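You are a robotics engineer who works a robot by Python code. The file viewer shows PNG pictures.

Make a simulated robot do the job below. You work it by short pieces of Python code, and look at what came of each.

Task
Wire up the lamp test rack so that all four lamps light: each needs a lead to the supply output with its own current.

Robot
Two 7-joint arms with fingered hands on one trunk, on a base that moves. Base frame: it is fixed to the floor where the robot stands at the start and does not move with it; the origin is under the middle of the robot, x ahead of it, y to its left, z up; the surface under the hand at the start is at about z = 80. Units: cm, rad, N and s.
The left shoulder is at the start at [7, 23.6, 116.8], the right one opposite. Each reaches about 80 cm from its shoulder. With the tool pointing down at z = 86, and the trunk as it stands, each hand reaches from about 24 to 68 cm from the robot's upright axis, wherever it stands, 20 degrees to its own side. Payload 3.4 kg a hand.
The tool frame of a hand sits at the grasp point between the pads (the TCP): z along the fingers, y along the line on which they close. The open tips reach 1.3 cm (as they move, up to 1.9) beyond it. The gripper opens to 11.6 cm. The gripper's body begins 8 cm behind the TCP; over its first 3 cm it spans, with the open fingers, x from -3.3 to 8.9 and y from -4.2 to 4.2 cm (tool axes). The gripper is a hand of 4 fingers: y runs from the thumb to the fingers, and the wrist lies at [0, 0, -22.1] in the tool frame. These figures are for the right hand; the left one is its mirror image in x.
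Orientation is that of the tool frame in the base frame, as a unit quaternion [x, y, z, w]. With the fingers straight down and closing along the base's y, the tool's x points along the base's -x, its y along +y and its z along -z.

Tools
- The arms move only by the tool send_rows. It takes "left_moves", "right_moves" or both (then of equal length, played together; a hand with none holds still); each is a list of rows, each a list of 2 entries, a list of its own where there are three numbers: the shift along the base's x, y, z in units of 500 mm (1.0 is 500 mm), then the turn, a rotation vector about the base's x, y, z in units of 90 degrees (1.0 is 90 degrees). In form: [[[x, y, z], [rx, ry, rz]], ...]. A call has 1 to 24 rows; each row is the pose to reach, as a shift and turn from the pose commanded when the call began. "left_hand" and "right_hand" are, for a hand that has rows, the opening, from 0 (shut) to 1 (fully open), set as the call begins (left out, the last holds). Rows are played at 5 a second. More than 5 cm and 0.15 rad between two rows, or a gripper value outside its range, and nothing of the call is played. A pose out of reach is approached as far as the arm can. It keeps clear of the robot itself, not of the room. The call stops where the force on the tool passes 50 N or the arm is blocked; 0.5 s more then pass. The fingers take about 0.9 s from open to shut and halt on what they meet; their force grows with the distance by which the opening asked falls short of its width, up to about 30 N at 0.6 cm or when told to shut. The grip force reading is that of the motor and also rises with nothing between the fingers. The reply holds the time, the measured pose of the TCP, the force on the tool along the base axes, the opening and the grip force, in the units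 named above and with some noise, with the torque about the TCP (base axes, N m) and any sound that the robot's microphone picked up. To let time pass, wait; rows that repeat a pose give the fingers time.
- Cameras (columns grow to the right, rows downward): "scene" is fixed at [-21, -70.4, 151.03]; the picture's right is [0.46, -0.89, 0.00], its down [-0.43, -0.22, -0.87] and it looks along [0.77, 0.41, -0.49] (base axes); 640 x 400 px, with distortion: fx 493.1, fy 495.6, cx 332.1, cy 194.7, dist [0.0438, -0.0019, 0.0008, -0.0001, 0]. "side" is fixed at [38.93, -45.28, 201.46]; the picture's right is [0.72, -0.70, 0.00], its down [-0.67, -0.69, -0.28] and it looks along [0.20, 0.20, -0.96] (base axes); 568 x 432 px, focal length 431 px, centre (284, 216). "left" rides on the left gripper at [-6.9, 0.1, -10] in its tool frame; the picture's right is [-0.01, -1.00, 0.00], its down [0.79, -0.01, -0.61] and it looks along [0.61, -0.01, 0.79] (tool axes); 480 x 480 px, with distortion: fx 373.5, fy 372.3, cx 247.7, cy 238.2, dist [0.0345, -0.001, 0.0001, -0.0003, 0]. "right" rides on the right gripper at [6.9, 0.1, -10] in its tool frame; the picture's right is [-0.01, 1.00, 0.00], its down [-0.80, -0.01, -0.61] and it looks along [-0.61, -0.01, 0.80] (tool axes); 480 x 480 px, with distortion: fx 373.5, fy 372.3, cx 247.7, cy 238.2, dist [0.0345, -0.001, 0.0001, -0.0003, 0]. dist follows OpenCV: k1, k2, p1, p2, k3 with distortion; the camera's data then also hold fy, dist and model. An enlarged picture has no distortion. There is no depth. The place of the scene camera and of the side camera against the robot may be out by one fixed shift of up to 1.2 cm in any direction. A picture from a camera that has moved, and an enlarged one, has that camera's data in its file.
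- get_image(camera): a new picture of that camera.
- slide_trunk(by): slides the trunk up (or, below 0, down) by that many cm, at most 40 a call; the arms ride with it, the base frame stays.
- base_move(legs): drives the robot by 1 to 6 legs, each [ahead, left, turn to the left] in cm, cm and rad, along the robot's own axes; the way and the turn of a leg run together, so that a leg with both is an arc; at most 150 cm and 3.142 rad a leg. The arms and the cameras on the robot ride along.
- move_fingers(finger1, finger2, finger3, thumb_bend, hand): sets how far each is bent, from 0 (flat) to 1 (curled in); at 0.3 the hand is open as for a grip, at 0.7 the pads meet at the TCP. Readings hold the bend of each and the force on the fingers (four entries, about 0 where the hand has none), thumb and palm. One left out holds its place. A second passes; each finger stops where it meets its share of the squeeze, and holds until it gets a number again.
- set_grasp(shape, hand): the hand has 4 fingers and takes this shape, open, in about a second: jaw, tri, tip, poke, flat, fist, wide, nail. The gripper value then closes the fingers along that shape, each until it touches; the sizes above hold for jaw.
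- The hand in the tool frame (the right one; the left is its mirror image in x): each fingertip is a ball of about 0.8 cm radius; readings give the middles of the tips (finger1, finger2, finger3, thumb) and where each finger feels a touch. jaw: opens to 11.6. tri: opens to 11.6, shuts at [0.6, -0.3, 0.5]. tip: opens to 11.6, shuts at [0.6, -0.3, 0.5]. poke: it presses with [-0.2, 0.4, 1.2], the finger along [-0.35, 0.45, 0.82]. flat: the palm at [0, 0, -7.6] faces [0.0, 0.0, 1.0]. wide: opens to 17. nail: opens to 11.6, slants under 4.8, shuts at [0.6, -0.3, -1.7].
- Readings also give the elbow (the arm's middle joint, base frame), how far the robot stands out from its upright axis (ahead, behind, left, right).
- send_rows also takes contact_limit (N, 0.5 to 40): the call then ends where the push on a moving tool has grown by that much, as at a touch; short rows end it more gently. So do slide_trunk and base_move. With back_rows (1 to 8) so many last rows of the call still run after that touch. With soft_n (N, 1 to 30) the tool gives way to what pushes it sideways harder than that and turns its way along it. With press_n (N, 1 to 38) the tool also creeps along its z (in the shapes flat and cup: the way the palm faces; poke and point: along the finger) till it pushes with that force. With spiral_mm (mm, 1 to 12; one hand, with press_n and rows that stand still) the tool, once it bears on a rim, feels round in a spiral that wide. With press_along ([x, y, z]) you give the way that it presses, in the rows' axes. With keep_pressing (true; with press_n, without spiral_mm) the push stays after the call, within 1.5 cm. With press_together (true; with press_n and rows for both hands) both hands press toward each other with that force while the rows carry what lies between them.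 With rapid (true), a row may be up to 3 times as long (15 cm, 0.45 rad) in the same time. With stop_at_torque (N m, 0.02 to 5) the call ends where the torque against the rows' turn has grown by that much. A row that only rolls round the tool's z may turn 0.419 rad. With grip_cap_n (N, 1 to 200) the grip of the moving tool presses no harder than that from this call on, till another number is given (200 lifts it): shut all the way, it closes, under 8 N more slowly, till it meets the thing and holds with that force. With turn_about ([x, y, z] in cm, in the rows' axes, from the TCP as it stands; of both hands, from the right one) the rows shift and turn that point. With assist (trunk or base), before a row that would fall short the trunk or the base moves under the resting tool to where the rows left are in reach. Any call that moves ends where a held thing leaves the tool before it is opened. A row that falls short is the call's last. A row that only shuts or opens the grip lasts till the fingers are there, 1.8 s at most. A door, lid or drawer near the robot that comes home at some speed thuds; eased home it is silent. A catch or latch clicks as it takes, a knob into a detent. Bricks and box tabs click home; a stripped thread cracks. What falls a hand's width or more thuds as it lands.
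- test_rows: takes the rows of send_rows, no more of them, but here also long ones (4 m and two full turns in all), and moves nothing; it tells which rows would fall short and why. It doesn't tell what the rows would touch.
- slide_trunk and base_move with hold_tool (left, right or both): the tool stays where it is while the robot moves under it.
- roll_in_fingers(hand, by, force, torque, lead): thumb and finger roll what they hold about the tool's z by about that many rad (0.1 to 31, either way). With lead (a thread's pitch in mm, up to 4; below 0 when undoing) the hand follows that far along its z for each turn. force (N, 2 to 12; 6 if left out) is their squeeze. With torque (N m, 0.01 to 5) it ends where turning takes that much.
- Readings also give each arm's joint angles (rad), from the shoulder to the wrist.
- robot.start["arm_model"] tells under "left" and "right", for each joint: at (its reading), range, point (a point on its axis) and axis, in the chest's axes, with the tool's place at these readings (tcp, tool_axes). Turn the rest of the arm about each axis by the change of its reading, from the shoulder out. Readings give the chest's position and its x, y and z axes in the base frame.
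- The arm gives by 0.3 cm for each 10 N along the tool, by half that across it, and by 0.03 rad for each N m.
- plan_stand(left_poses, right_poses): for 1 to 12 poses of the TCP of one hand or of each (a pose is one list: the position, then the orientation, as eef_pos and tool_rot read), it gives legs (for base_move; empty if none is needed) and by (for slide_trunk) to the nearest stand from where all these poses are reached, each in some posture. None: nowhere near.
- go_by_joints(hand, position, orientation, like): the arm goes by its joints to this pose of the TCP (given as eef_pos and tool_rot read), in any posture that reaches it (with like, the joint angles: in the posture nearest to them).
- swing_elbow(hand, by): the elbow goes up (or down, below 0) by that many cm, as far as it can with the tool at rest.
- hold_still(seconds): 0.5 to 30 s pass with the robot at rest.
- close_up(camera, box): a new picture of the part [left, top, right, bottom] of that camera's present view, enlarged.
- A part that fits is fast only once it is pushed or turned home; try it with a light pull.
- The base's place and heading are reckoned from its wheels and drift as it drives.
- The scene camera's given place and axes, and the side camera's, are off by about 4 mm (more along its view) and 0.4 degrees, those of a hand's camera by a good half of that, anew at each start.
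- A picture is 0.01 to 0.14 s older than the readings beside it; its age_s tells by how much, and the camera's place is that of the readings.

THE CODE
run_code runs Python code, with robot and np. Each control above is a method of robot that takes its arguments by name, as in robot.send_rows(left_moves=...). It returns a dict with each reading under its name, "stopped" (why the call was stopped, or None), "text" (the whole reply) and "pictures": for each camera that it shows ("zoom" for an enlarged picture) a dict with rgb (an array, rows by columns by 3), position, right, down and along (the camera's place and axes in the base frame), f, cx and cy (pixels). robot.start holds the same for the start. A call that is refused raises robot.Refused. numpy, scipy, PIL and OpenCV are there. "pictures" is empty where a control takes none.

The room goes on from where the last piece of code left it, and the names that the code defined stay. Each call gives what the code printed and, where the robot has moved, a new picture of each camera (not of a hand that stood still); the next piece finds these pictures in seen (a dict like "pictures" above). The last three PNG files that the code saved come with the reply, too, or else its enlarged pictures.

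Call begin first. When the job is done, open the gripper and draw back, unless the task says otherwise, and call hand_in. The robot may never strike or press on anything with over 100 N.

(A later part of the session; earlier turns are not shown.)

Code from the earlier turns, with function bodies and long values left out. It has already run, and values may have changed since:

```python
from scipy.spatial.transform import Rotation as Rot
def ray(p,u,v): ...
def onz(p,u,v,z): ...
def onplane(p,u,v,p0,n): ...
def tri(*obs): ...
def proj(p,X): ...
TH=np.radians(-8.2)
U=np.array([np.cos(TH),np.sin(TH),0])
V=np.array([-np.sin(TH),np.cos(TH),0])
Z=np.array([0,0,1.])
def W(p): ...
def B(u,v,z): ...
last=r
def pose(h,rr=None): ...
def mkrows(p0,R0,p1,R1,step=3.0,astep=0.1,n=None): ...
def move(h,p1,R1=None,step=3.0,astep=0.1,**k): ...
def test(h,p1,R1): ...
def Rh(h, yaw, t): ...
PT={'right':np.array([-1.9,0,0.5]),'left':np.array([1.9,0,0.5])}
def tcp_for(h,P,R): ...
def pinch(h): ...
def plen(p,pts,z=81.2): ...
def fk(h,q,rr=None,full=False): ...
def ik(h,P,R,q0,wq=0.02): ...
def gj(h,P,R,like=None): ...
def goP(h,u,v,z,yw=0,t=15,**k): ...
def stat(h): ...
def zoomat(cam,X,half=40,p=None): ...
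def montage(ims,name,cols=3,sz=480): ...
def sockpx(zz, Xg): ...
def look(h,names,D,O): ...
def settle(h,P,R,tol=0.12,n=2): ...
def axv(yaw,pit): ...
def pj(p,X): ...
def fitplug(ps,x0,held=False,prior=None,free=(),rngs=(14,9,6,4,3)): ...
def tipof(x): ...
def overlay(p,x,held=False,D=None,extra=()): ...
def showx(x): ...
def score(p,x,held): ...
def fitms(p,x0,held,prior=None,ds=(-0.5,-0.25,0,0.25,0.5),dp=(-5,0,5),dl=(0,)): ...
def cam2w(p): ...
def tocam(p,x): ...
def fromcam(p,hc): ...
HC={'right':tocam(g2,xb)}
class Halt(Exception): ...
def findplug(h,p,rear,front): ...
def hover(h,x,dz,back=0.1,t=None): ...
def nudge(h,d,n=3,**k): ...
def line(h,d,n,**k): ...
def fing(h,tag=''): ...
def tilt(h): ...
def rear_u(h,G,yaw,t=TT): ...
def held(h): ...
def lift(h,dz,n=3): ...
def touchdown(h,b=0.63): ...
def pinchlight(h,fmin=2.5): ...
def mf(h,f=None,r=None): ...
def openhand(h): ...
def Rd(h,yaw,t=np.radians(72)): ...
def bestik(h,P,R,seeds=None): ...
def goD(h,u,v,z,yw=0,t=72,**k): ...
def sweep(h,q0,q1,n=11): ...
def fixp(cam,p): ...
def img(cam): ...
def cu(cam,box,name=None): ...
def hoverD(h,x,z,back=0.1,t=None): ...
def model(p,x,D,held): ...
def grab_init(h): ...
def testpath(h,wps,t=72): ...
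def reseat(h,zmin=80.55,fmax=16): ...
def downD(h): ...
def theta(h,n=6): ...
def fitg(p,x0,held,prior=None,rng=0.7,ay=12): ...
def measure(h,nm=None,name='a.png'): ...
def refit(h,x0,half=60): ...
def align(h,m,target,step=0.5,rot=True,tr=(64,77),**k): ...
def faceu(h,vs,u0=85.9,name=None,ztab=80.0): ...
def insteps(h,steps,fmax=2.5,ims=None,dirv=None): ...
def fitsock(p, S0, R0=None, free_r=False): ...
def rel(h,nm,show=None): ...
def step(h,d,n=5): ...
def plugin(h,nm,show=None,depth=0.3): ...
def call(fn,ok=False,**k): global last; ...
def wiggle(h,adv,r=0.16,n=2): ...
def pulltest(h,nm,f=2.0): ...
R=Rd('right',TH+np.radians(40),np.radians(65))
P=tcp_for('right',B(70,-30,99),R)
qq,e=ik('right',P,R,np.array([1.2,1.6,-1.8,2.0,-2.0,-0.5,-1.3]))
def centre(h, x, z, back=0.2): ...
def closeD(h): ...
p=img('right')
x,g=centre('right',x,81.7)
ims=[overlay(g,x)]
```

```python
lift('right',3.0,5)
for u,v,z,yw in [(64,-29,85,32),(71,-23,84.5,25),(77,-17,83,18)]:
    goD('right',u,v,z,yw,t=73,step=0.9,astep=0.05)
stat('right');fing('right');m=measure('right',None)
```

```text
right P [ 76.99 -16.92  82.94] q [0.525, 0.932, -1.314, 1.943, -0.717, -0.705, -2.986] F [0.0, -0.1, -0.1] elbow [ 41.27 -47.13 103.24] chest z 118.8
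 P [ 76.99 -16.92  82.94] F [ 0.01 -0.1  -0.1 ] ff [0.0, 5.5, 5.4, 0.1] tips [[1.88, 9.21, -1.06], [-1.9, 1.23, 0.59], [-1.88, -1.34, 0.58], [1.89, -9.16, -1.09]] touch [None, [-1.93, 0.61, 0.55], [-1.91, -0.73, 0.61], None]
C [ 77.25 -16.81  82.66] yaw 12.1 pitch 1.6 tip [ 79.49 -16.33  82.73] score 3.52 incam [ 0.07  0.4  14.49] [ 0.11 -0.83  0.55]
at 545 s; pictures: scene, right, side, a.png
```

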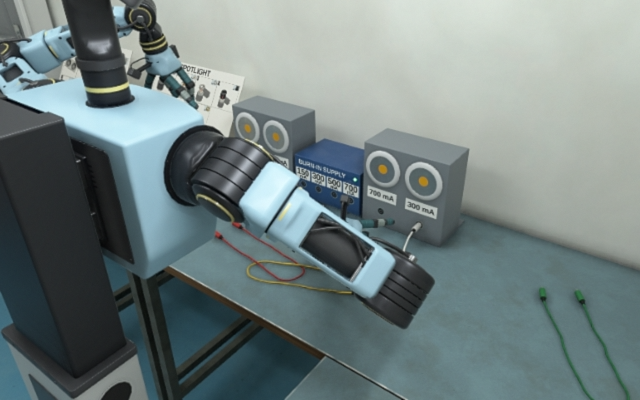

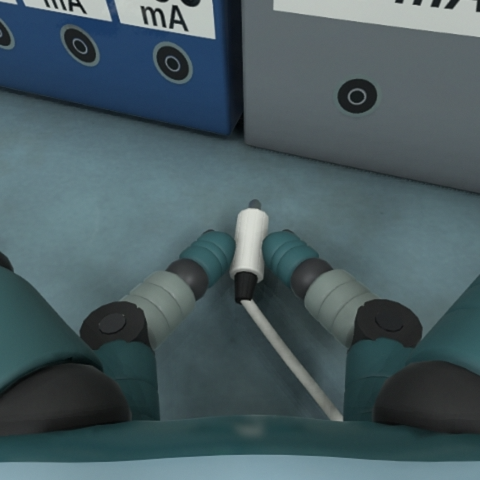

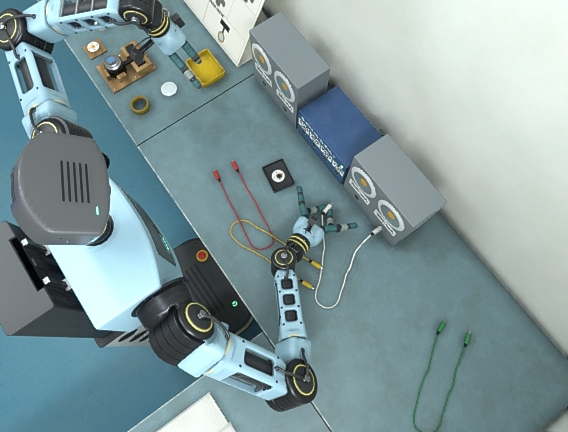

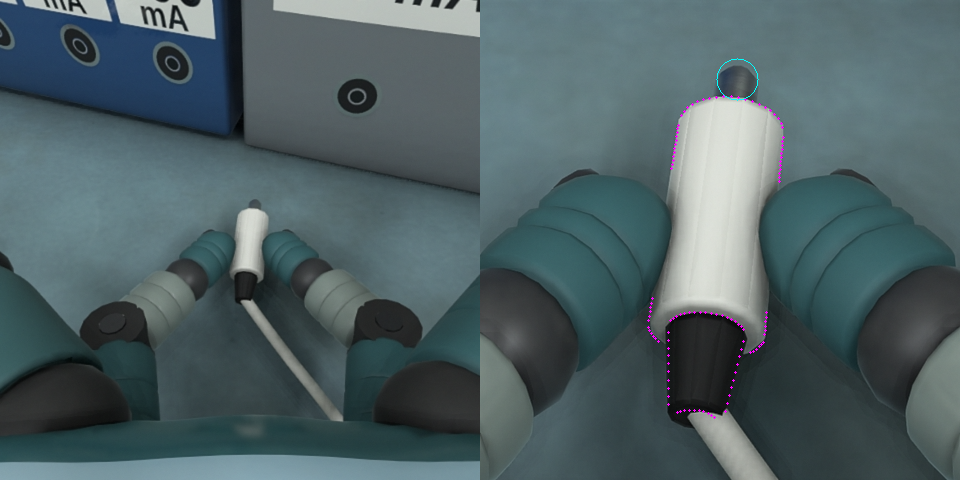

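```python
call('swing_elbow',hand='right',by=7,ok=True);stat('right')
line('right',-Z*(pinch('right')[2]-81.15),4)
line('right',-Z*0.8,6,contact_limit=2.0);fing('right')
mf('right',0.63);nudge('right',Z*0.5,3,ok=True)
x,g=refit('right',np.r_[m['x'][:2],80.62,m['x'][3],0])
hoverD('right',x,81.3,back=0.25);x,g=centre('right',x,81.3,back=0.25)
def closeD(h):
    # close a hair above the table, then press the tips down to the plug's middle line
    for i in range(4):
        rr=nudge(h,Z*0.06,4,ok=True)
        if max(rr[h+'_finger forces'][1:3])<0.25: break
    mf(h,0.65);mf(h,0.676);fing(h,'closed')
    for i in range(7):
        rr=nudge(h,-Z*0.08,4,ok=True);Fz=rr.get(h+'_mean force',rr[h+'_ft_force'])[2]
        if Fz>5: break
    fing(h,'pressed')
    lift(h,1.0,4);fing(h,'lifted');return theta(h,4)
downD('right');dx=closeD('right');ims=[overlay(g,x),grab_init('right')];montage(ims,'a.png',cols=2);stat('right')
```

```text
right P [ 77.01 -16.96  82.9 ] q [1.164, 0.885, -2.059, 1.941, -0.693, -0.939, -2.611] F [0.0, 0.1, 0.0] elbow [ 48.41 -46.39 110.16] chest z 118.8
STOPPED send_rows stopped in row 6 (right hand): the force on the tool changed by as muc
 P [ 77.09 -16.98  80.74] F [-0.04 -0.41  1.1 ] ff [0.1, 5.6, 5.7, 0.1] tips [[1.88, 9.21, -1.06], [-1.9, 1.23, 0.59], [-1.88, -1.34, 0.58], [1.89, -9.16, -1.09]] touch [None, [-1.91, 0.62, 0.61], [-1.9, -0.71, 0.48], None]
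STOPPED send_rows stopped in row 3 (right hand): the held thing left the tool; the comma
on table C [ 77.41 -17.15  80.59] yaw 19.0 pitch 1.5 score 3.94
on table C [ 77.38 -16.95  80.62] yaw 19.1 pitch 1.9 score 4.0
on table C [ 77.37 -16.99  80.56] yaw 19.0 pitch 1.4 score 3.96
STOPPED send_rows stopped in row 6 (right hand): the force on the tool changed by as muc
down P [ 77.19 -17.2   80.73] F [-0.25  0.25  0.94] ff [0.0, 1.3, 0.5, 0.0] tips [[1.88, 9.21, -1.06], [-1.91, 1.79, 0.49], [-1.96, -1.88, 0.45], [1.89, -9.16, -1.09]] touch [None, [-2.27, 1.91, 1.14], [-2.61, -1.89, 0.61], None]
STOPPED send_rows stopped in row 4 (right hand): the held thing left the tool; the comma
closed P [ 76.98 -17.28  80.81] F [-0.16  0.15  0.44] ff [0.0, 2.8, 3.0, 0.0] tips [[1.88, 9.21, -1.06], [-1.88, 1.32, 0.6], [-1.88, -1.16, 0.46], [1.89, -9.16, -1.09]] touch [None, [-2.0, 0.72, 0.47], [-1.87, -0.6, 0.5], None]
STOPPED send_rows stopped in row 4 (right hand): the held thing left the tool; the comma
pressed P [ 77.24 -17.13  80.54] F [-1.18 -0.7   7.4 ] ff [0.0, 2.1, 2.0, 0.1] tips [[1.88, 9.21, -1.06], [-1.94, 1.19, 0.4], [-1.91, -1.42, 0.39], [1.89, -9.16, -1.09]] touch [None, [-2.09, 0.67, 0.39], [-2.05, -0.78, 0.52], None]
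lifted P [ 77.08 -17.23  81.78] F [0.16 0.33 0.5 ] ff [0.1, 3.5, 3.6, 0.1] tips [[1.88, 9.21, -1.06], [-1.91, 1.39, 0.63], [-1.85, -1.04, 0.58], [1.89, -9.16, -1.09]] touch [None, [-2.06, 0.74, 0.65], [-1.9, -0.52, 0.58], None]
contact below tips by 0.07 (7 deg) z 0.59 ff [3.5, 3.5]
init C [ 77.56 -17.19  81.39] yaw 22.0 pitch 0.5 3.76 (array([ 0.17,  0.37, 14.52]), array([-0.06, -0.82,  0.57])) C-tips [ 0.33  0.15 -0.36]
right P [ 77.07 -17.21  81.77] q [1.129, 0.876, -2.049, 1.894, -0.735, -0.916, -2.58] F [0.4, -0.1, 0.5] elbow [ 48.3  -46.17 109.22] chest z 118.8
at 572 s; pictures: scene, right, side, a.png
```

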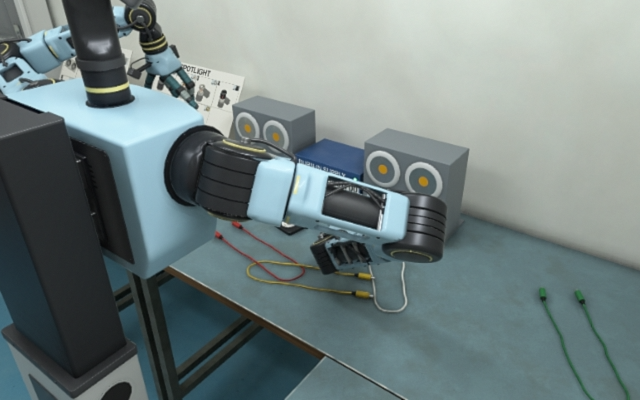

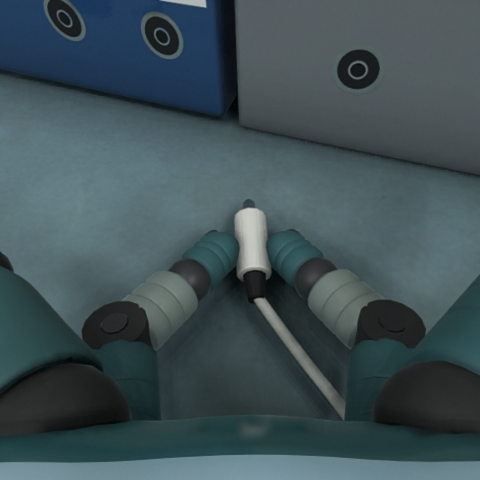

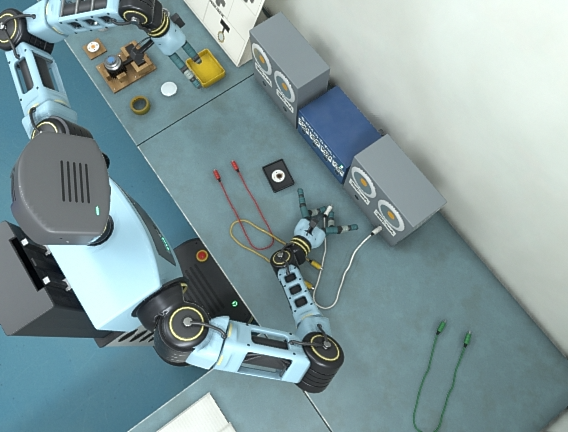

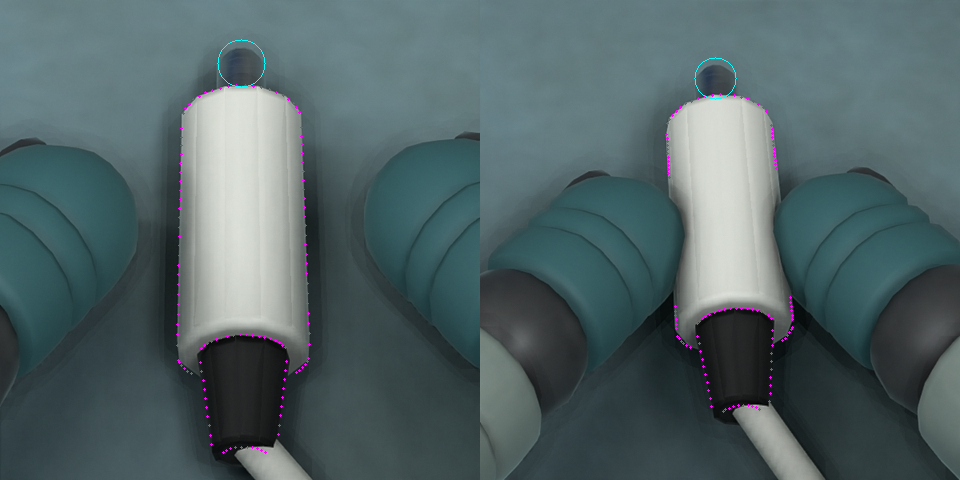

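```python
line('right',-Z*0.6,3,ok=True)
for i in range(9):
    rr=nudge('right',-Z*0.09,4,ok=True);F=rr.get('right_mean force',rr['right_ft_force'])
    print('z %.2f'%pinch('right')[2],'Fz %.1f'%F[2],'T',W(rr['right_torque']),rr['right_finger forces'],rr.get('right_touch'))
    if F[2]>8: break
zs=cu('scene',[290,220,400,310],'a.png')
lift('right',1.0,4);theta('right',5)
```

```text
z 81.03 Fz -0.2 T [-0.02 -0.    0.  ] [0.1, 3.5, 3.5, 0.0, 0.0, 0.1] [None, [-2.03, 0.68, 0.61], [-2.0, -0.48, 0.55], None]
z 80.85 Fz -0.3 T [-0.01 -0.    0.01] [0.0, 3.5, 3.5, 0.1, 0.0, 0.0] [None, [-1.94, 0.74, 0.62], [-1.95, -0.51, 0.59], None]
z 80.69 Fz -0.3 T [-0.   -0.05 -0.01] [0.0, 3.5, 3.5, 0.0, 0.0, 0.1] [None, [-2.01, 0.72, 0.56], [-1.84, -0.54, 0.63], None]
z 80.71 Fz 0.7 T [-0.03 -0.01 -0.01] [0.0, 3.6, 3.8, 0.0, 0.0, 0.0] [None, [-2.0, 0.68, 0.67], [-1.94, -0.52, 0.6], None]
z 80.69 Fz 1.7 T [ 0.01 -0.01  0.  ] [0.0, 3.6, 3.9, 0.0, 0.1, 0.0] [None, [-1.99, 0.82, 0.59], [-1.97, -0.62, 0.65], None]
STOPPED send_rows stopped in row 4 (right hand): the held thing left the tool; the comma
z 80.86 Fz 3.0 T [ 0.02 -0.03 -0.03] [0.1, 4.2, 4.5, 0.1, 0.1, 0.0] [None, [-2.16, 0.97, 0.78], [-2.05, -0.7, 0.82], None]
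z 80.67 Fz 4.1 T [ 0.02 -0.02  0.04] [0.0, 3.4, 2.7, 0.0, 0.0, 0.1] [None, [-2.21, 1.54, 1.0], [-2.22, -0.77, 0.97], None]
STOPPED send_rows stopped in row 4 (right hand): the held thing left the tool; the comma
z 80.81 Fz 6.2 T [ 0.02 -0.04  0.  ] [0.0, 7.0, 4.1, 0.1, 0.0, 0.1] [None, [-2.11, 1.0, 0.89], [-1.91, -0.6, 0.39], None]
z 80.82 Fz 3.1 T [0.01 0.01 0.05] [0.0, 3.9, 4.7, 0.1, 0.0, 0.1] [None, [-2.18, 0.88, 0.87], [-2.04, -0.87, 0.89], None]
contact below tips by -0.00 (-0 deg) z 0.63 ff [4.8, 4.8]
at 587 s; pictures: scene, side, a.png
```

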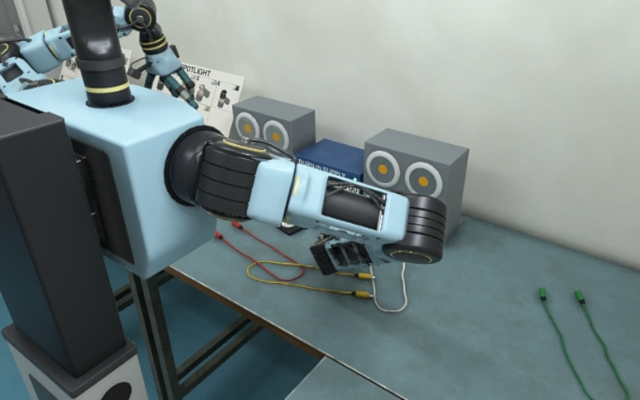

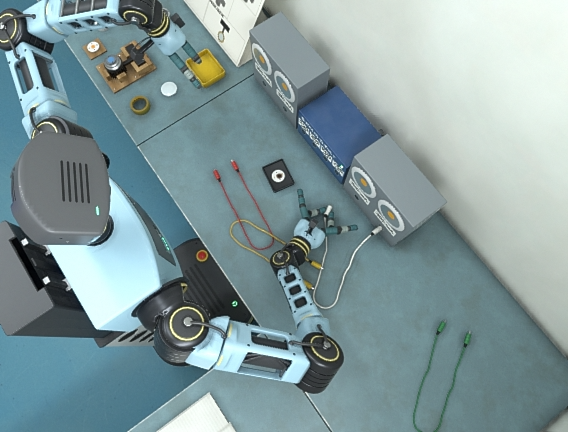

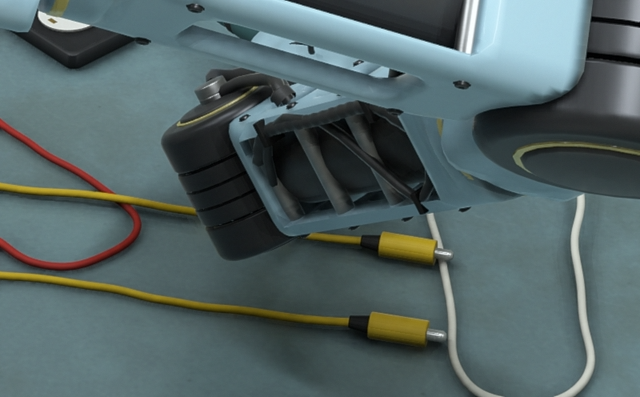

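```python
grab_init('right')
for u,v,z,yw in [(77,-16,87,17),(77,-7,89,8),(78.5,1,86.5,-2),(80.5,1,84.7,-2)]:
    goD('right',u,v,z,yw,t=73,step=0.9,astep=0.05)
stat('right');fing('right');theta('right',3);m=measure('right','S300')
```

```text
init C [ 77.53 -17.15  81.26] yaw 26.6 pitch -1.0 3.95 (array([ 0.17,  0.19, 14.72]), array([-0.14, -0.8 ,  0.59])) C-tips [ 0.48  0.26 -0.33]
right P [80.55  1.04 84.68] q [1.11, 0.07, -1.901, 1.443, -0.169, -1.456, -2.777] F [0.0, -0.6, -0.5] elbow [ 55.58 -26.34 105.67] chest z 118.83
 P [80.55  1.04 84.68] F [ 0.09 -0.59 -0.5 ] ff [0.0, 4.7, 4.5, 0.0] tips [[1.88, 9.21, -1.06], [-1.92, 1.36, 0.7], [-1.9, -1.0, 0.4], [1.89, -9.16, -1.09]] touch [None, [-1.91, 0.77, 0.69], [-2.04, -0.44, 0.57], None]
contact below tips by 0.02 (2 deg) z 0.67 ff [4.7, 4.4]
C [81.03  0.72 84.37] yaw 5.9 pitch -0.5 tip [83.31  0.95 84.35] score 3.83 incam [ 0.21  0.23 14.7 ] [-0.14 -0.8   0.58]
socket seen [86.    0.83 84.25] dia 1.75
socket - tip [ 2.69 -0.12 -0.1 ]
at 597 s; pictures: scene, right, side, a.png
```

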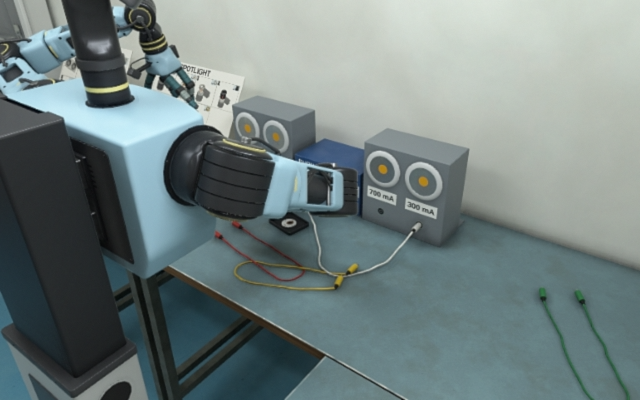

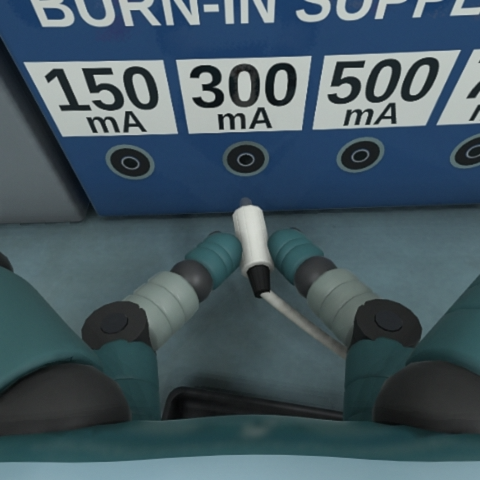

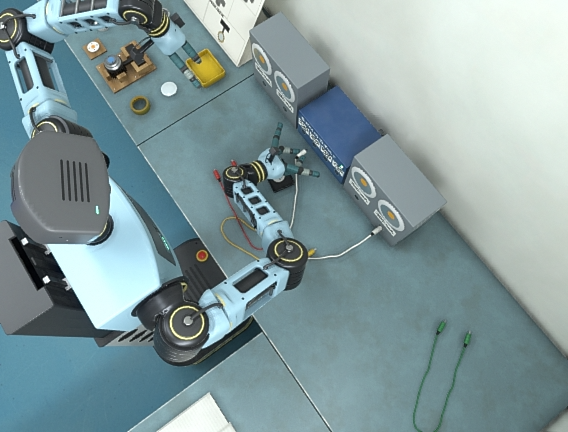

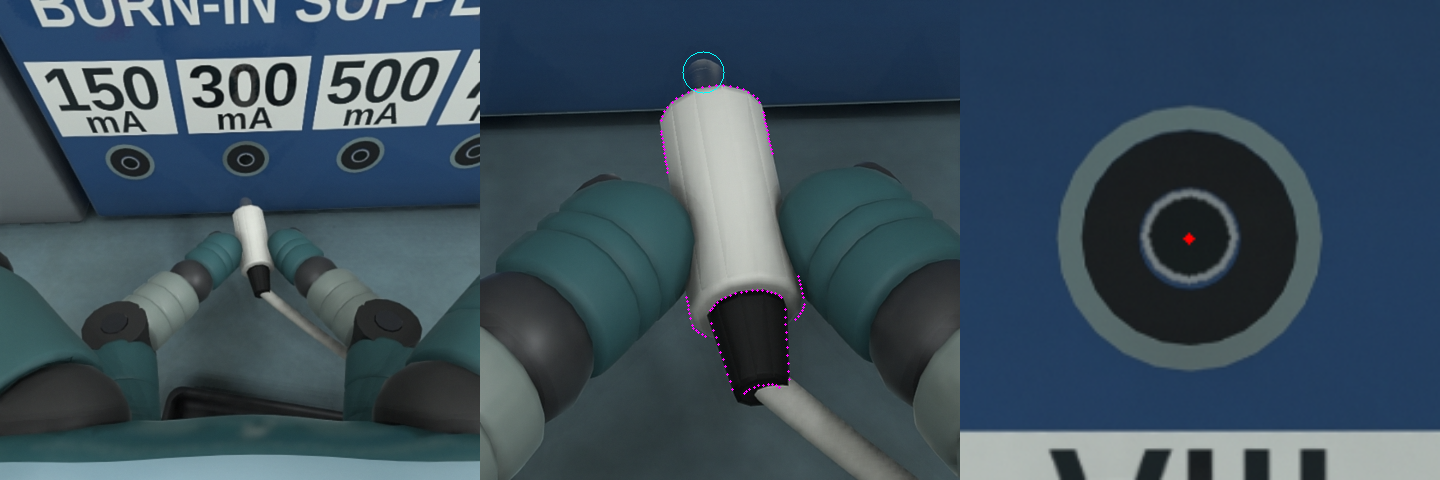

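```python
BZ={'right':-0.18,'left':-0.18}
def approach(h,nm,ims,du=0.65,yawkeep=0.0):
    m=rel(h,nm)
    p,R=pose(h);dR=Rot.from_rotvec(Z*(TH+np.radians(yawkeep)-m['x'][3]))
    t=np.degrees(np.arcsin((dR*R).apply([0,0,1])@U));dp=np.clip(np.degrees(m['x'][4])-1.5,t-77,t-64)
    dR=Rot.from_rotvec(V*np.radians(dp))*dR
    move(h,m['S']-U*1.3-Z*BZ[h]+dR.apply(p-m['tip']),dR*R,step=0.5,astep=0.04)
    for i in range(6):
        m=rel(h,nm);e=m['d']-[du,0,BZ[h]]
        if np.hypot(e[1],e[2])<0.06 and abs(e[0])<0.15: break
        step(h,e*(1 if i<2 else 0.8))
    m=rel(h,nm,ims);print('P',W(pinch(h)),'tilt %.1f'%tilt(h));return m
def enter(h,nm,ims):
    for i in range(8):
        m=rel(h,nm) if i else None
        e=m['d']-[0,0,BZ[h]] if m and m['d'][0]>0.4 else np.zeros(3)
        F=step(h,[0.15,0.7*e[1],0.7*e[2]])
        if F[0]<-1.5: break
    return rel(h,nm,ims),F
ims=[]
m=approach('right','S300',ims,yawkeep=2.5)
m,F=enter('right','S300',ims)
montage(ims,'a.png',cols=2)
```

```text
rel [ 2.72 -0.12 -0.13] S [86.02  0.83 84.23] e 0.19 yaw 5.9 pitch -0.6 score 3.9 incam [ 0.21  0.23 14.69]
rel [ 1.23 -0.05 -0.12] S [86.11  0.81 84.28] e 0.22 yaw 2.4 pitch 1.9 score 4.0 incam [ 0.21  0.23 14.75]
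  step [ 0.58 -0.05  0.06] F [ 0.3  -0.05 -0.28] ff [4.7, 4.4] dx 0.09 []
rel [ 0.6   0.07 -0.15] S [86.09  0.93 84.12] e 0.20 yaw 2.3 pitch 1.9 score 4.0 incam [ 0.21  0.23 14.75]
  step [-0.05  0.07  0.03] F [-0.25 -0.14 -0.04] ff [4.7, 4.5] dx 0.02 []
rel [ 0.62 -0.06 -0.19] S [86.06  0.84 84.32] e 0.22 yaw 2.4 pitch 1.9 score 4.0 incam [ 0.21  0.23 14.76]
rel [ 0.63 -0.06 -0.19] S [86.06  0.84 84.32] e 0.22 yaw 2.4 pitch 1.8 score 4.0 incam [ 0.21  0.24 14.75]
P [82.55  0.99 84.68] tilt 74.0
  step [0.15 0.   0.  ] F [-0.13  0.12 -0.19] ff [4.8, 4.4] dx 0.10 []
rel [ 0.53 -0.06 -0.21] S [86.13  0.87 84.35] e 0.20 yaw 2.3 pitch 1.9 score 4.0 incam [ 0.21  0.23 14.76]
  step [ 0.15 -0.04 -0.02] F [-0.18 -0.09 -0.44] ff [4.7, 4.6] dx 0.07 []
rel [ 0.39  0.04 -0.13] S [85.99  0.88 84.34] e 0.22 yaw 2.2 pitch 1.9 score 4.0 incam [ 0.21  0.23 14.76]
  step [0.15 0.   0.  ] F [ 0.24  0.06 -0.06] ff [4.6, 4.4] dx 0.08 []
rel [ 0.23 -0.   -0.16] S [86.11  0.89 84.23] e 0.22 yaw 2.5 pitch 2.2 score 4.0 incam [ 0.21  0.23 14.76]
  step [0.15 0.   0.  ] F [-1.33 -0.1   0.08] ff [5.0, 4.7] dx 0.04 []
rel [ 0.15 -0.   -0.16] S [86.1   0.84 84.29] e 0.22 yaw 2.6 pitch 1.6 score 4.0 incam [ 0.22  0.26 14.75]
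  step [0.15 0.   0.  ] F [-2.6  -0.25 -0.32] ff [5.1, 5.1] dx 0.08 []
rel [ 0.08  0.   -0.18] S [86.02  0.86 84.32] e 0.22 yaw 3.9 pitch 0.8 score 4.1 incam [ 0.23  0.28 14.71]
at 606 s; pictures: scene, right, side, a.png
```

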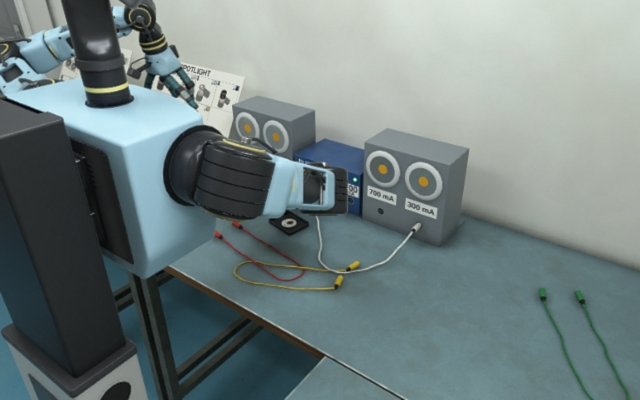

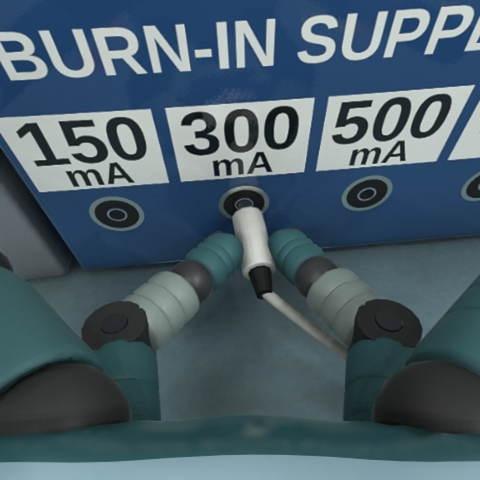

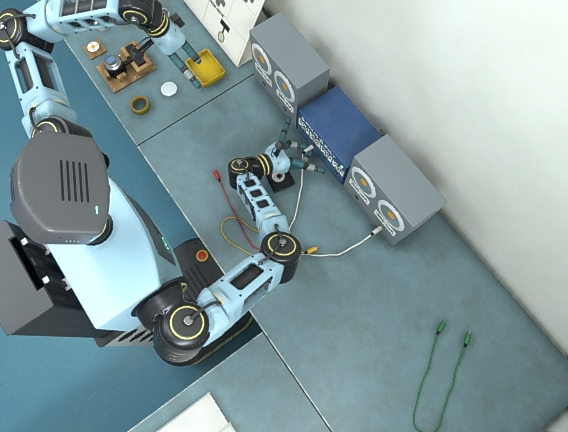

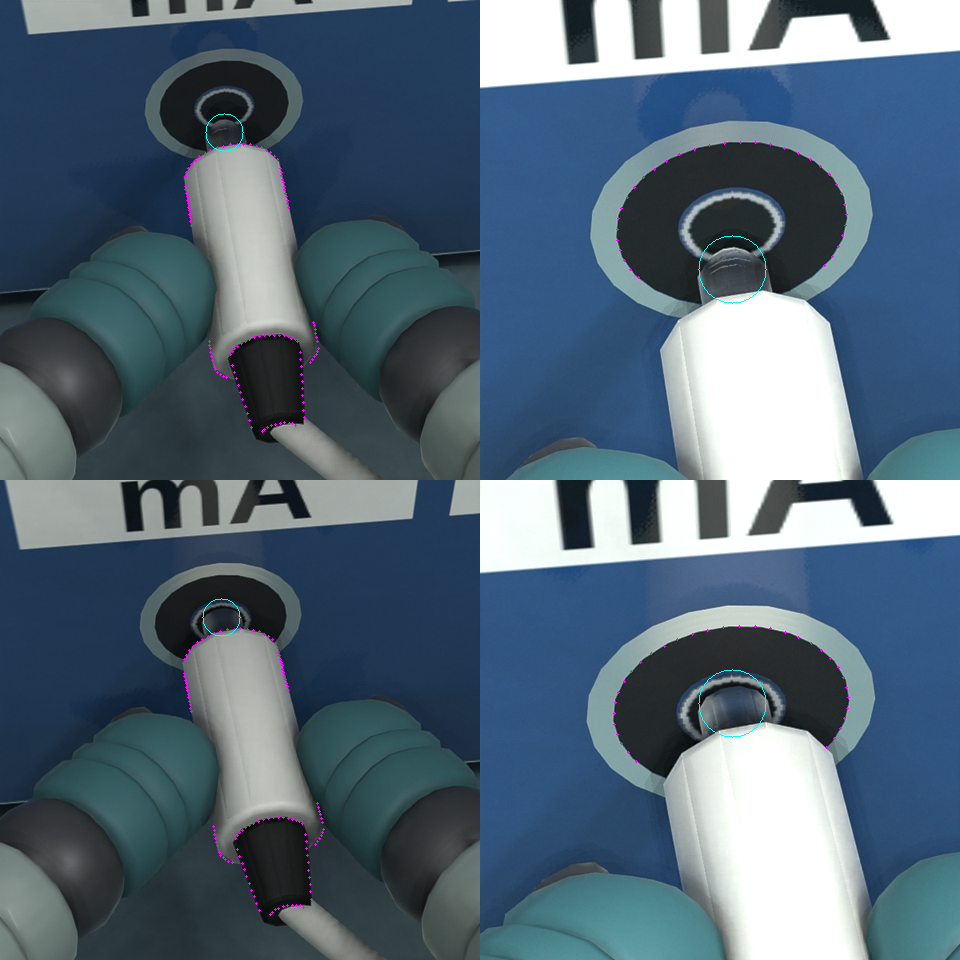

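```python
def recentre(h,m):
    # side step that turns the plug square about its pin
    return np.array([0,np.clip(m['x'][3]-TH-0.012,-0.08,0.08)*2.5,np.clip(m['x'][4]-0.035,-0.08,0.08)*2.5])
step('right',recentre('right',m))
for i in range(4):
    F=wiggle('right',float(np.clip((3.8+F[0])/20,0.03,0.15)),r=0.12,n=1);m=rel('right','S300')
    if m['d'][0]<-0.1 or abs(HC['right'][0][1]-0.28)>0.25: break
ims=[];m=rel('right','S300',ims);montage(ims,'a.png',cols=2);theta('right',3)
```

```text
step [ 0.    0.14 -0.05] F [-2.37 -0.43 -0.06] ff [5.3, 4.5] dx 0.03 []
  wiggle 0.06 F [-2.38 -0.7  -0.14] ff [4.9, 4.5] dx 0.07
rel [ 0.02 -0.01 -0.16] S [86.1   0.87 84.37] e 0.22 yaw 1.8 pitch 4.1 score 4.0 incam [ 0.26  0.26 14.72]
  wiggle 0.07 F [-2.84 -0.68 -0.18] ff [5.2, 4.3] dx 0.04
rel [-0.02 -0.01 -0.16] S [86.09  0.9  84.25] e 0.21 yaw 0.3 pitch 3.5 score 4.0 incam [ 0.27  0.28 14.72]
  wiggle 0.05 F [-2.27 -0.7  -0.11] ff [5.1, 4.5] dx 0.04
rel [-0.05 -0.01 -0.15] S [86.08  0.9  84.25] e 0.20 yaw 0.3 pitch 3.1 score 3.9 incam [ 0.27  0.29 14.75]
  wiggle 0.08 F [-3.08 -0.79  0.25] ff [5.3, 4.7] dx 0.02
rel [-0.06 -0.01 -0.16] S [86.07  0.9  84.26] e 0.23 yaw 1.4 pitch 4.5 score 4.0 incam [ 0.27  0.31 14.7 ]
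rel [-0.06 -0.01 -0.16] S [86.08  0.9  84.26] e 0.24 yaw 1.4 pitch 4.5 score 3.9 incam [ 0.27  0.31 14.71]
contact below tips by 0.05 (5 deg) z 0.65 ff [5.2, 4.6]
at 619 s; pictures: scene, side, a.png
```

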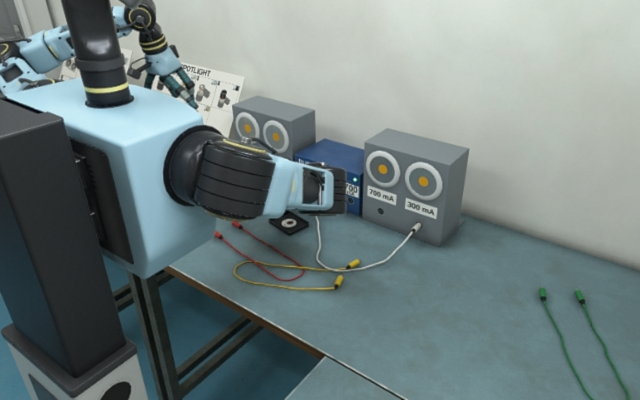

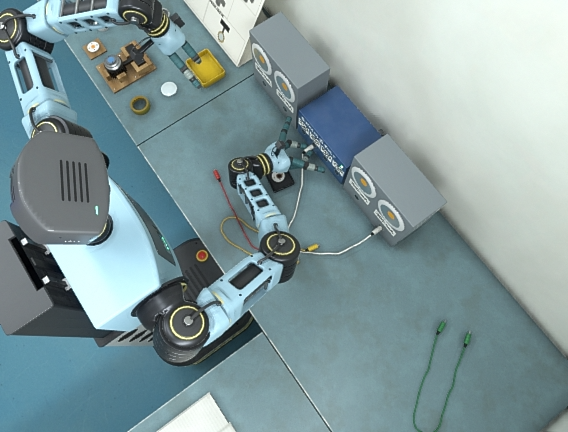

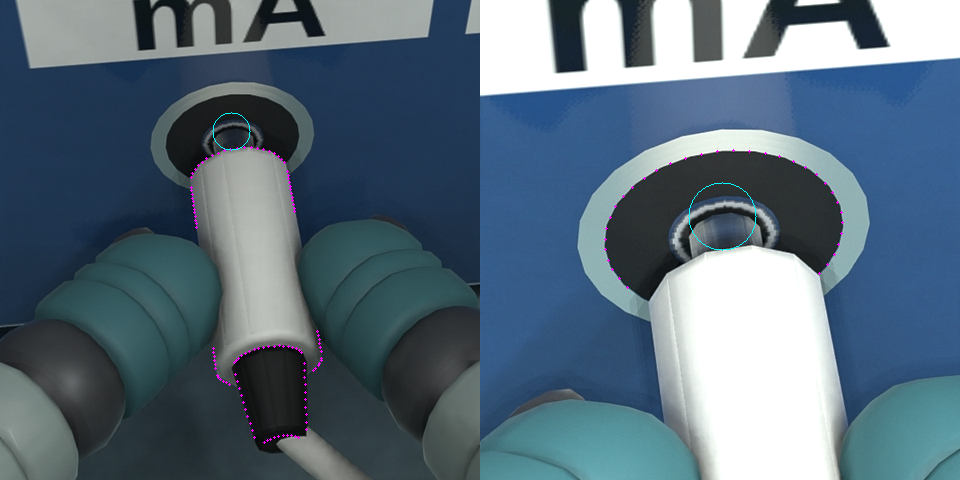

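```python
def seat(h,nm,ims,F=None,ftar=7.0,nmax=10):
    if F is None: F=step(h,[0,0,0])
    snapped=False;y0=HC[h][0][1]
    for i in range(nmax):
        F=wiggle(h,float(np.clip((ftar+F[0])/20,0.02,0.22)),r=0.15,n=2)
        snapped|=('heard' in last)
        m=rel(h,nm)
        if m['d'][0]<-0.64 and snapped: break
        if abs(HC[h][0][1]-y0)>0.45 or not held(h): print('slipped');break
        c=recentre(h,m)
        if np.linalg.norm(c)>0.08: F=step(h,c);snapped|=('heard' in last)
    m=rel(h,nm,ims);print('snapped',snapped);return m,snapped
mf('right',0.75);fing('right');ims=[];m=rel('right','S300',ims)
step('right',recentre('right',m))
m,ok=seat('right','S300',ims)
montage(ims,'a.png',cols=2)
```

```text
P [83.27  1.13 84.53] F [-2.2  -0.56  0.04] ff [0.0, 7.4, 6.9, 0.0] tips [[1.88, 9.21, -1.06], [-1.89, 1.55, 0.73], [-1.88, -0.88, 0.36], [1.89, -9.16, -1.09]] touch [None, [-1.91, 0.95, 0.58], [-2.04, -0.39, 0.53], None]
rel [-0.05 -0.01 -0.17] S [86.07  0.91 84.33] e 0.24 yaw 2.1 pitch 4.1 score 4.0 incam [ 0.3   0.33 14.65]
  step [0.   0.06 0.09] F [-2.33 -1.55 -0.25] ff [7.8, 6.4] dx 0.08 []
  step [0 0 0] F [-2.69 -1.16 -0.28] ff [7.8, 6.4] dx 0.04 []
  wiggle 0.22 F [-2.55 -0.41  0.04] ff [7.6, 6.9] dx 0.06
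rel [-0.16 -0.01 -0.17] S [86.18  0.85 84.18] e 0.23 yaw 1.8 pitch 2.8 score 4.0 incam [ 0.35  0.38 14.65]
  wiggle 0.22 F [-4.42 -0.57 -0.51] ff [8.1, 7.0] dx 0.06
rel [-0.27 -0.01 -0.16] S [85.93  0.81 84.16] e 0.23 yaw 1.7 pitch 2.6 score 3.9 incam [ 0.42  0.47 14.63]
  wiggle 0.13 F [-5.69 -0.57 -0.55] ff [8.0, 7.4] dx 0.00
rel [-0.33 -0.01 -0.16] S [86.06  0.85 84.38] e 0.23 yaw 2.2 pitch 2.1 score 4.0 incam [ 0.43  0.52 14.61]
  wiggle 0.07 F [-4.11 -1.41 -0.33] ff [8.1, 7.2] dx 0.11
rel [-0.39 -0.01 -0.16] S [85.99  0.85 84.21] e 0.24 yaw 1.3 pitch 2.1 score 4.0 incam [ 0.44  0.53 14.6 ]
  wiggle 0.14 F [-4.33 -1.1   0.05] ff [7.9, 7.6] dx 0.04
rel [-0.47 -0.02 -0.18] S [86.06  0.92 84.28] e 0.23 yaw 2.4 pitch 3.9 score 4.1 incam [ 0.44  0.54 14.57]
  step [0.   0.07 0.08] F [-4.09 -0.45 -0.33] ff [7.9, 7.3] dx 0.07 []
SOUND ['heard: snap']
  wiggle 0.15 F [-5.3  -0.28 -0.29] ff [7.9, 7.7] dx 0.06
rel [-0.56 -0.02 -0.18] S [85.92  0.88 84.26] e 0.24 yaw 1.9 pitch 1.9 score 4.0 incam [ 0.45  0.6  14.53]
  wiggle 0.08 F [-4.15 -0.67 -0.08] ff [7.9, 7.0] dx 0.08
rel [-0.65 -0.02 -0.17] S [85.99  0.95 84.4 ] e 0.22 yaw 1.4 pitch -0.1 score 4.1 incam [ 0.46  0.62 14.54]
rel [-0.65 -0.02 -0.17] S [85.99  0.95 84.4 ] e 0.22 yaw 1.4 pitch -0.1 score 4.1 incam [ 0.46  0.62 14.54]
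snapped True
at 652 s; pictures: scene, right, side, a.png
```

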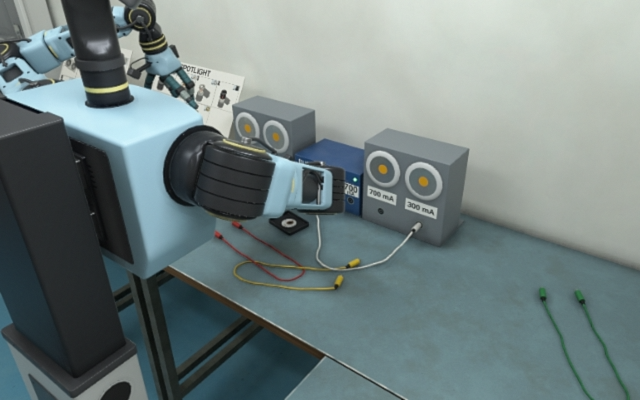

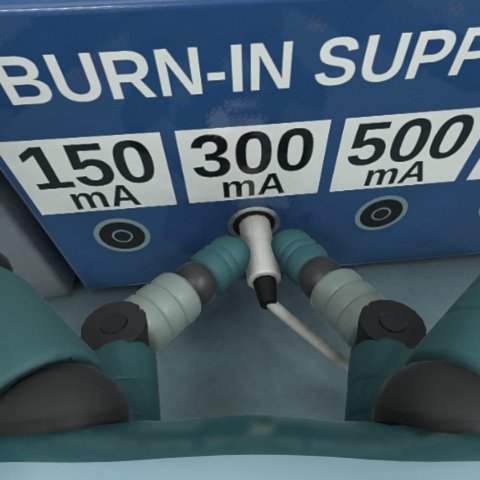

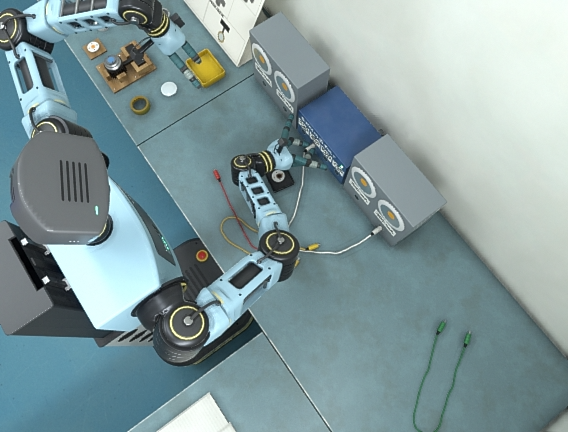

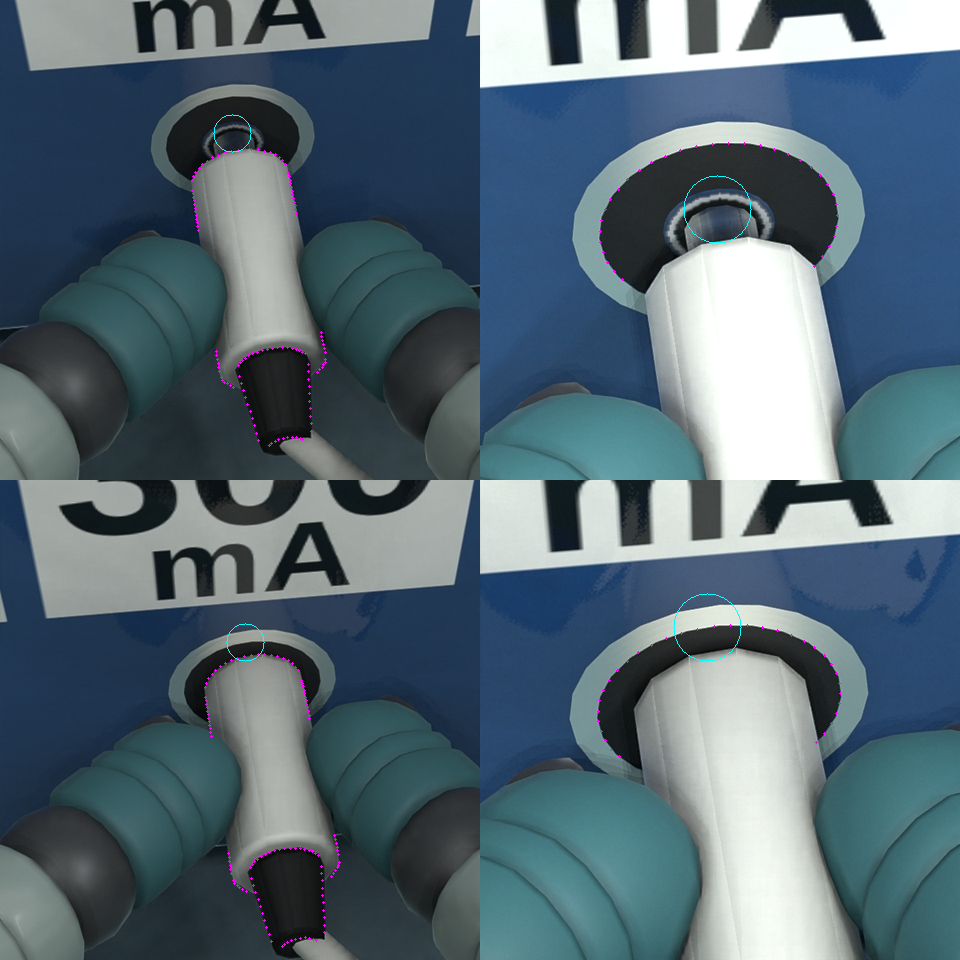

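```python
F=wiggle('right',0.12,r=0.1,n=1);m=rel('right','S300')
pulltest('right','S300',1.5)
mf('right',0.62);fing('right')
line('right',-U*4+Z*1.5,5,ok=True);call('hold_still',seconds=2)
ims=[];q=plugin('right','S300',ims,depth=0.8)
montage(ims,'a.png',cols=2)
zs=cu('scene',[290,110,480,260],'b.png')
```

```text
wiggle 0.12 F [-7.02 -0.18 -0.23] ff [8.3, 7.8] dx 0.04
rel [-0.63 -0.07 -0.57] S [86.15  0.87 84.32] e 0.22 yaw 2.6 pitch 4.5 score 4.0 incam [ 0.45  0.57 14.29]
  step [-0.15  0.    0.  ] F [-4.34  0.15  0.38] ff [7.7, 7.8] dx 0.05 []
  step [-0.15  0.    0.  ] F [-2.09 -0.44  0.6 ] ff [7.6, 7.1] dx 0.08 []
  step [-0.08  0.    0.  ] F [ 0.76  0.36 -0.57] ff [6.5, 6.7] dx 0.06 []
  step [-0.08  0.    0.  ] F [ 0.68  0.06 -0.43] ff [6.6, 6.7] dx 0.00 []
  step [-0.08  0.    0.  ] F [ 3.73  0.28 -0.49] ff [6.2, 6.3] dx 0.03 []
rel [-0.68 -0.02 -0.18] S [86.06  0.78 84.29] e 0.23 yaw 1.4 pitch 2.1 score 4.0 incam [ 0.39  0.53 14.62]
  step [0.12 0.   0.  ] F [ 0.87 -0.36 -0.56] ff [6.8, 6.2] dx 0.04 []
  step [0.12 0.   0.  ] F [-0.28 -0.95 -0.4 ] ff [7.1, 6.0] dx 0.04 []
  step [0.12 0.   0.  ] F [-2.34 -1.13 -0.31] ff [7.5, 6.6] dx 0.03 []
  step [-0.06  0.    0.  ] F [-3.12 -0.92 -0.58] ff [7.4, 6.6] dx -0.00 []
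 P [84.38  1.37 84.87] F [-1.06 -0.04  0.  ] ff [0.0, 0.1, 0.1, 0.0] tips [[1.88, 9.21, -1.06], [-1.92, 2.02, 0.65], [-1.87, -1.99, 0.43], [1.89, -9.16, -1.09]] touch None
plug C [84.42  0.93 84.52] yaw 0.6 pitch 0.3 score 4.5 S [86.15  0.93 84.29] rel [-0.56 -0.03 -0.24] gap -0.03
at 669 s; pictures: scene, right, side, a.png, b.png
```

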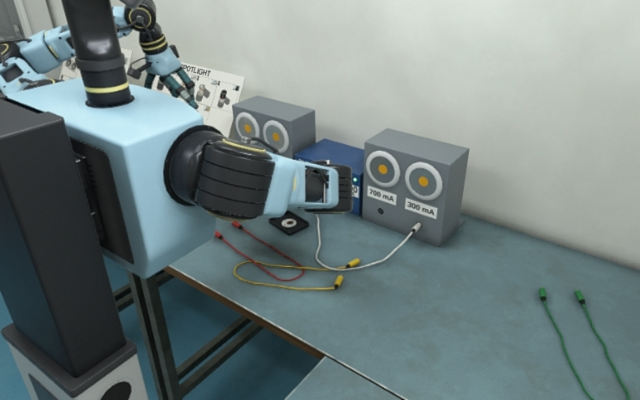

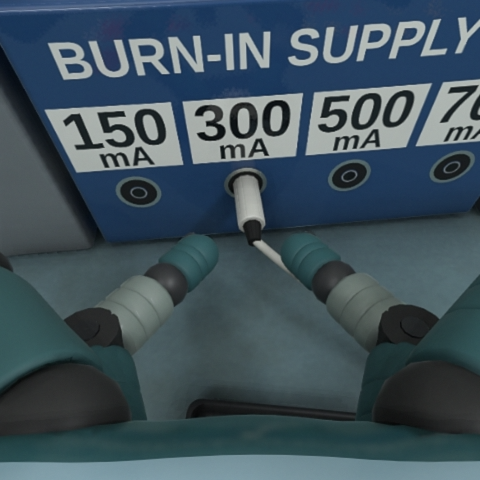

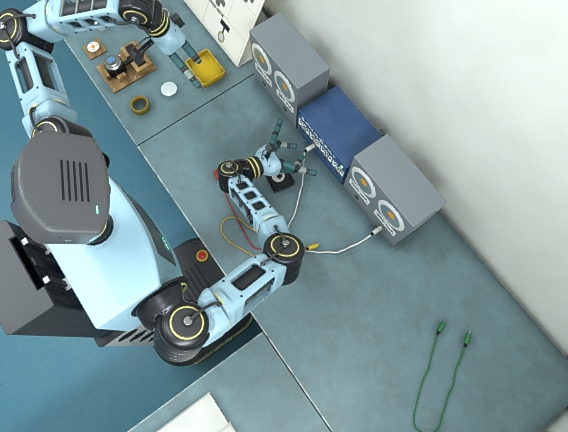

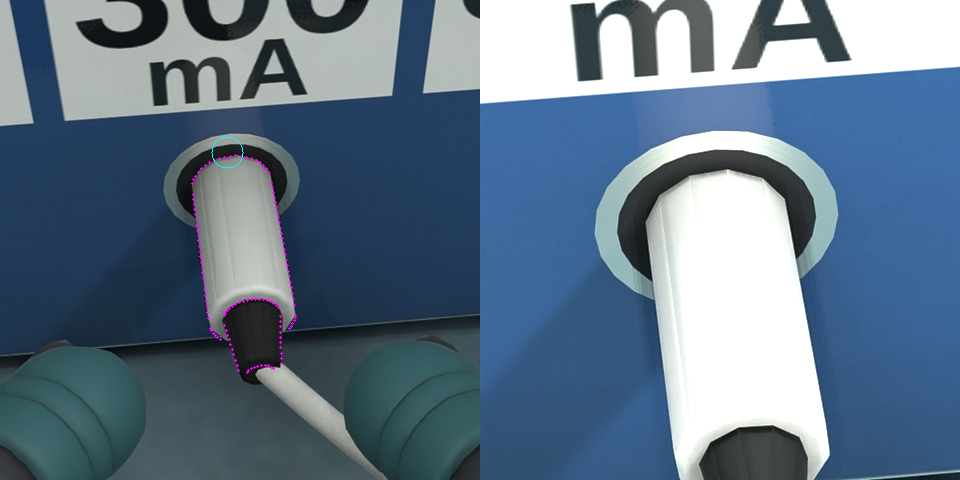

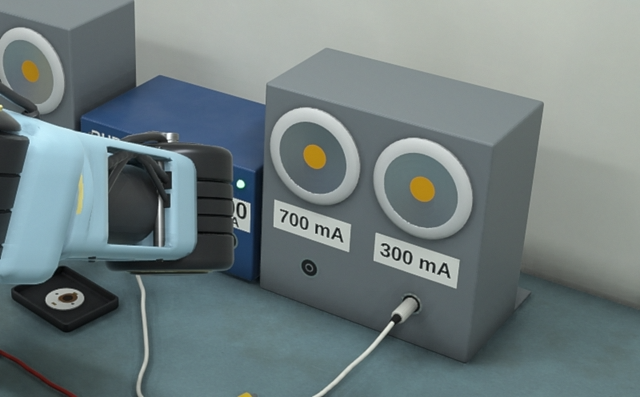

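```python
goD('right',76,0,92,0,t=70,step=1.5)
goD('right',74,-14,95,0,t=70,step=1.5);stat('right')
call('hold_still',seconds=10)
a=cu('scene',[355,135,455,245],'a.png')
b=cu('side',[290,80,450,250],'b.png')
c=cu('right',[0,0,480,300],'c.png')
```

```text
right P [ 74.26 -14.    95.11] q [1.571, 0.667, -2.103, 2.297, -0.003, -1.555, -2.731] F [0.2, -0.1, 0.8] elbow [ 54.2  -41.63 117.12] chest z 118.4
at 683 s; pictures: scene, right, side, a.png, b.png, c.png
```

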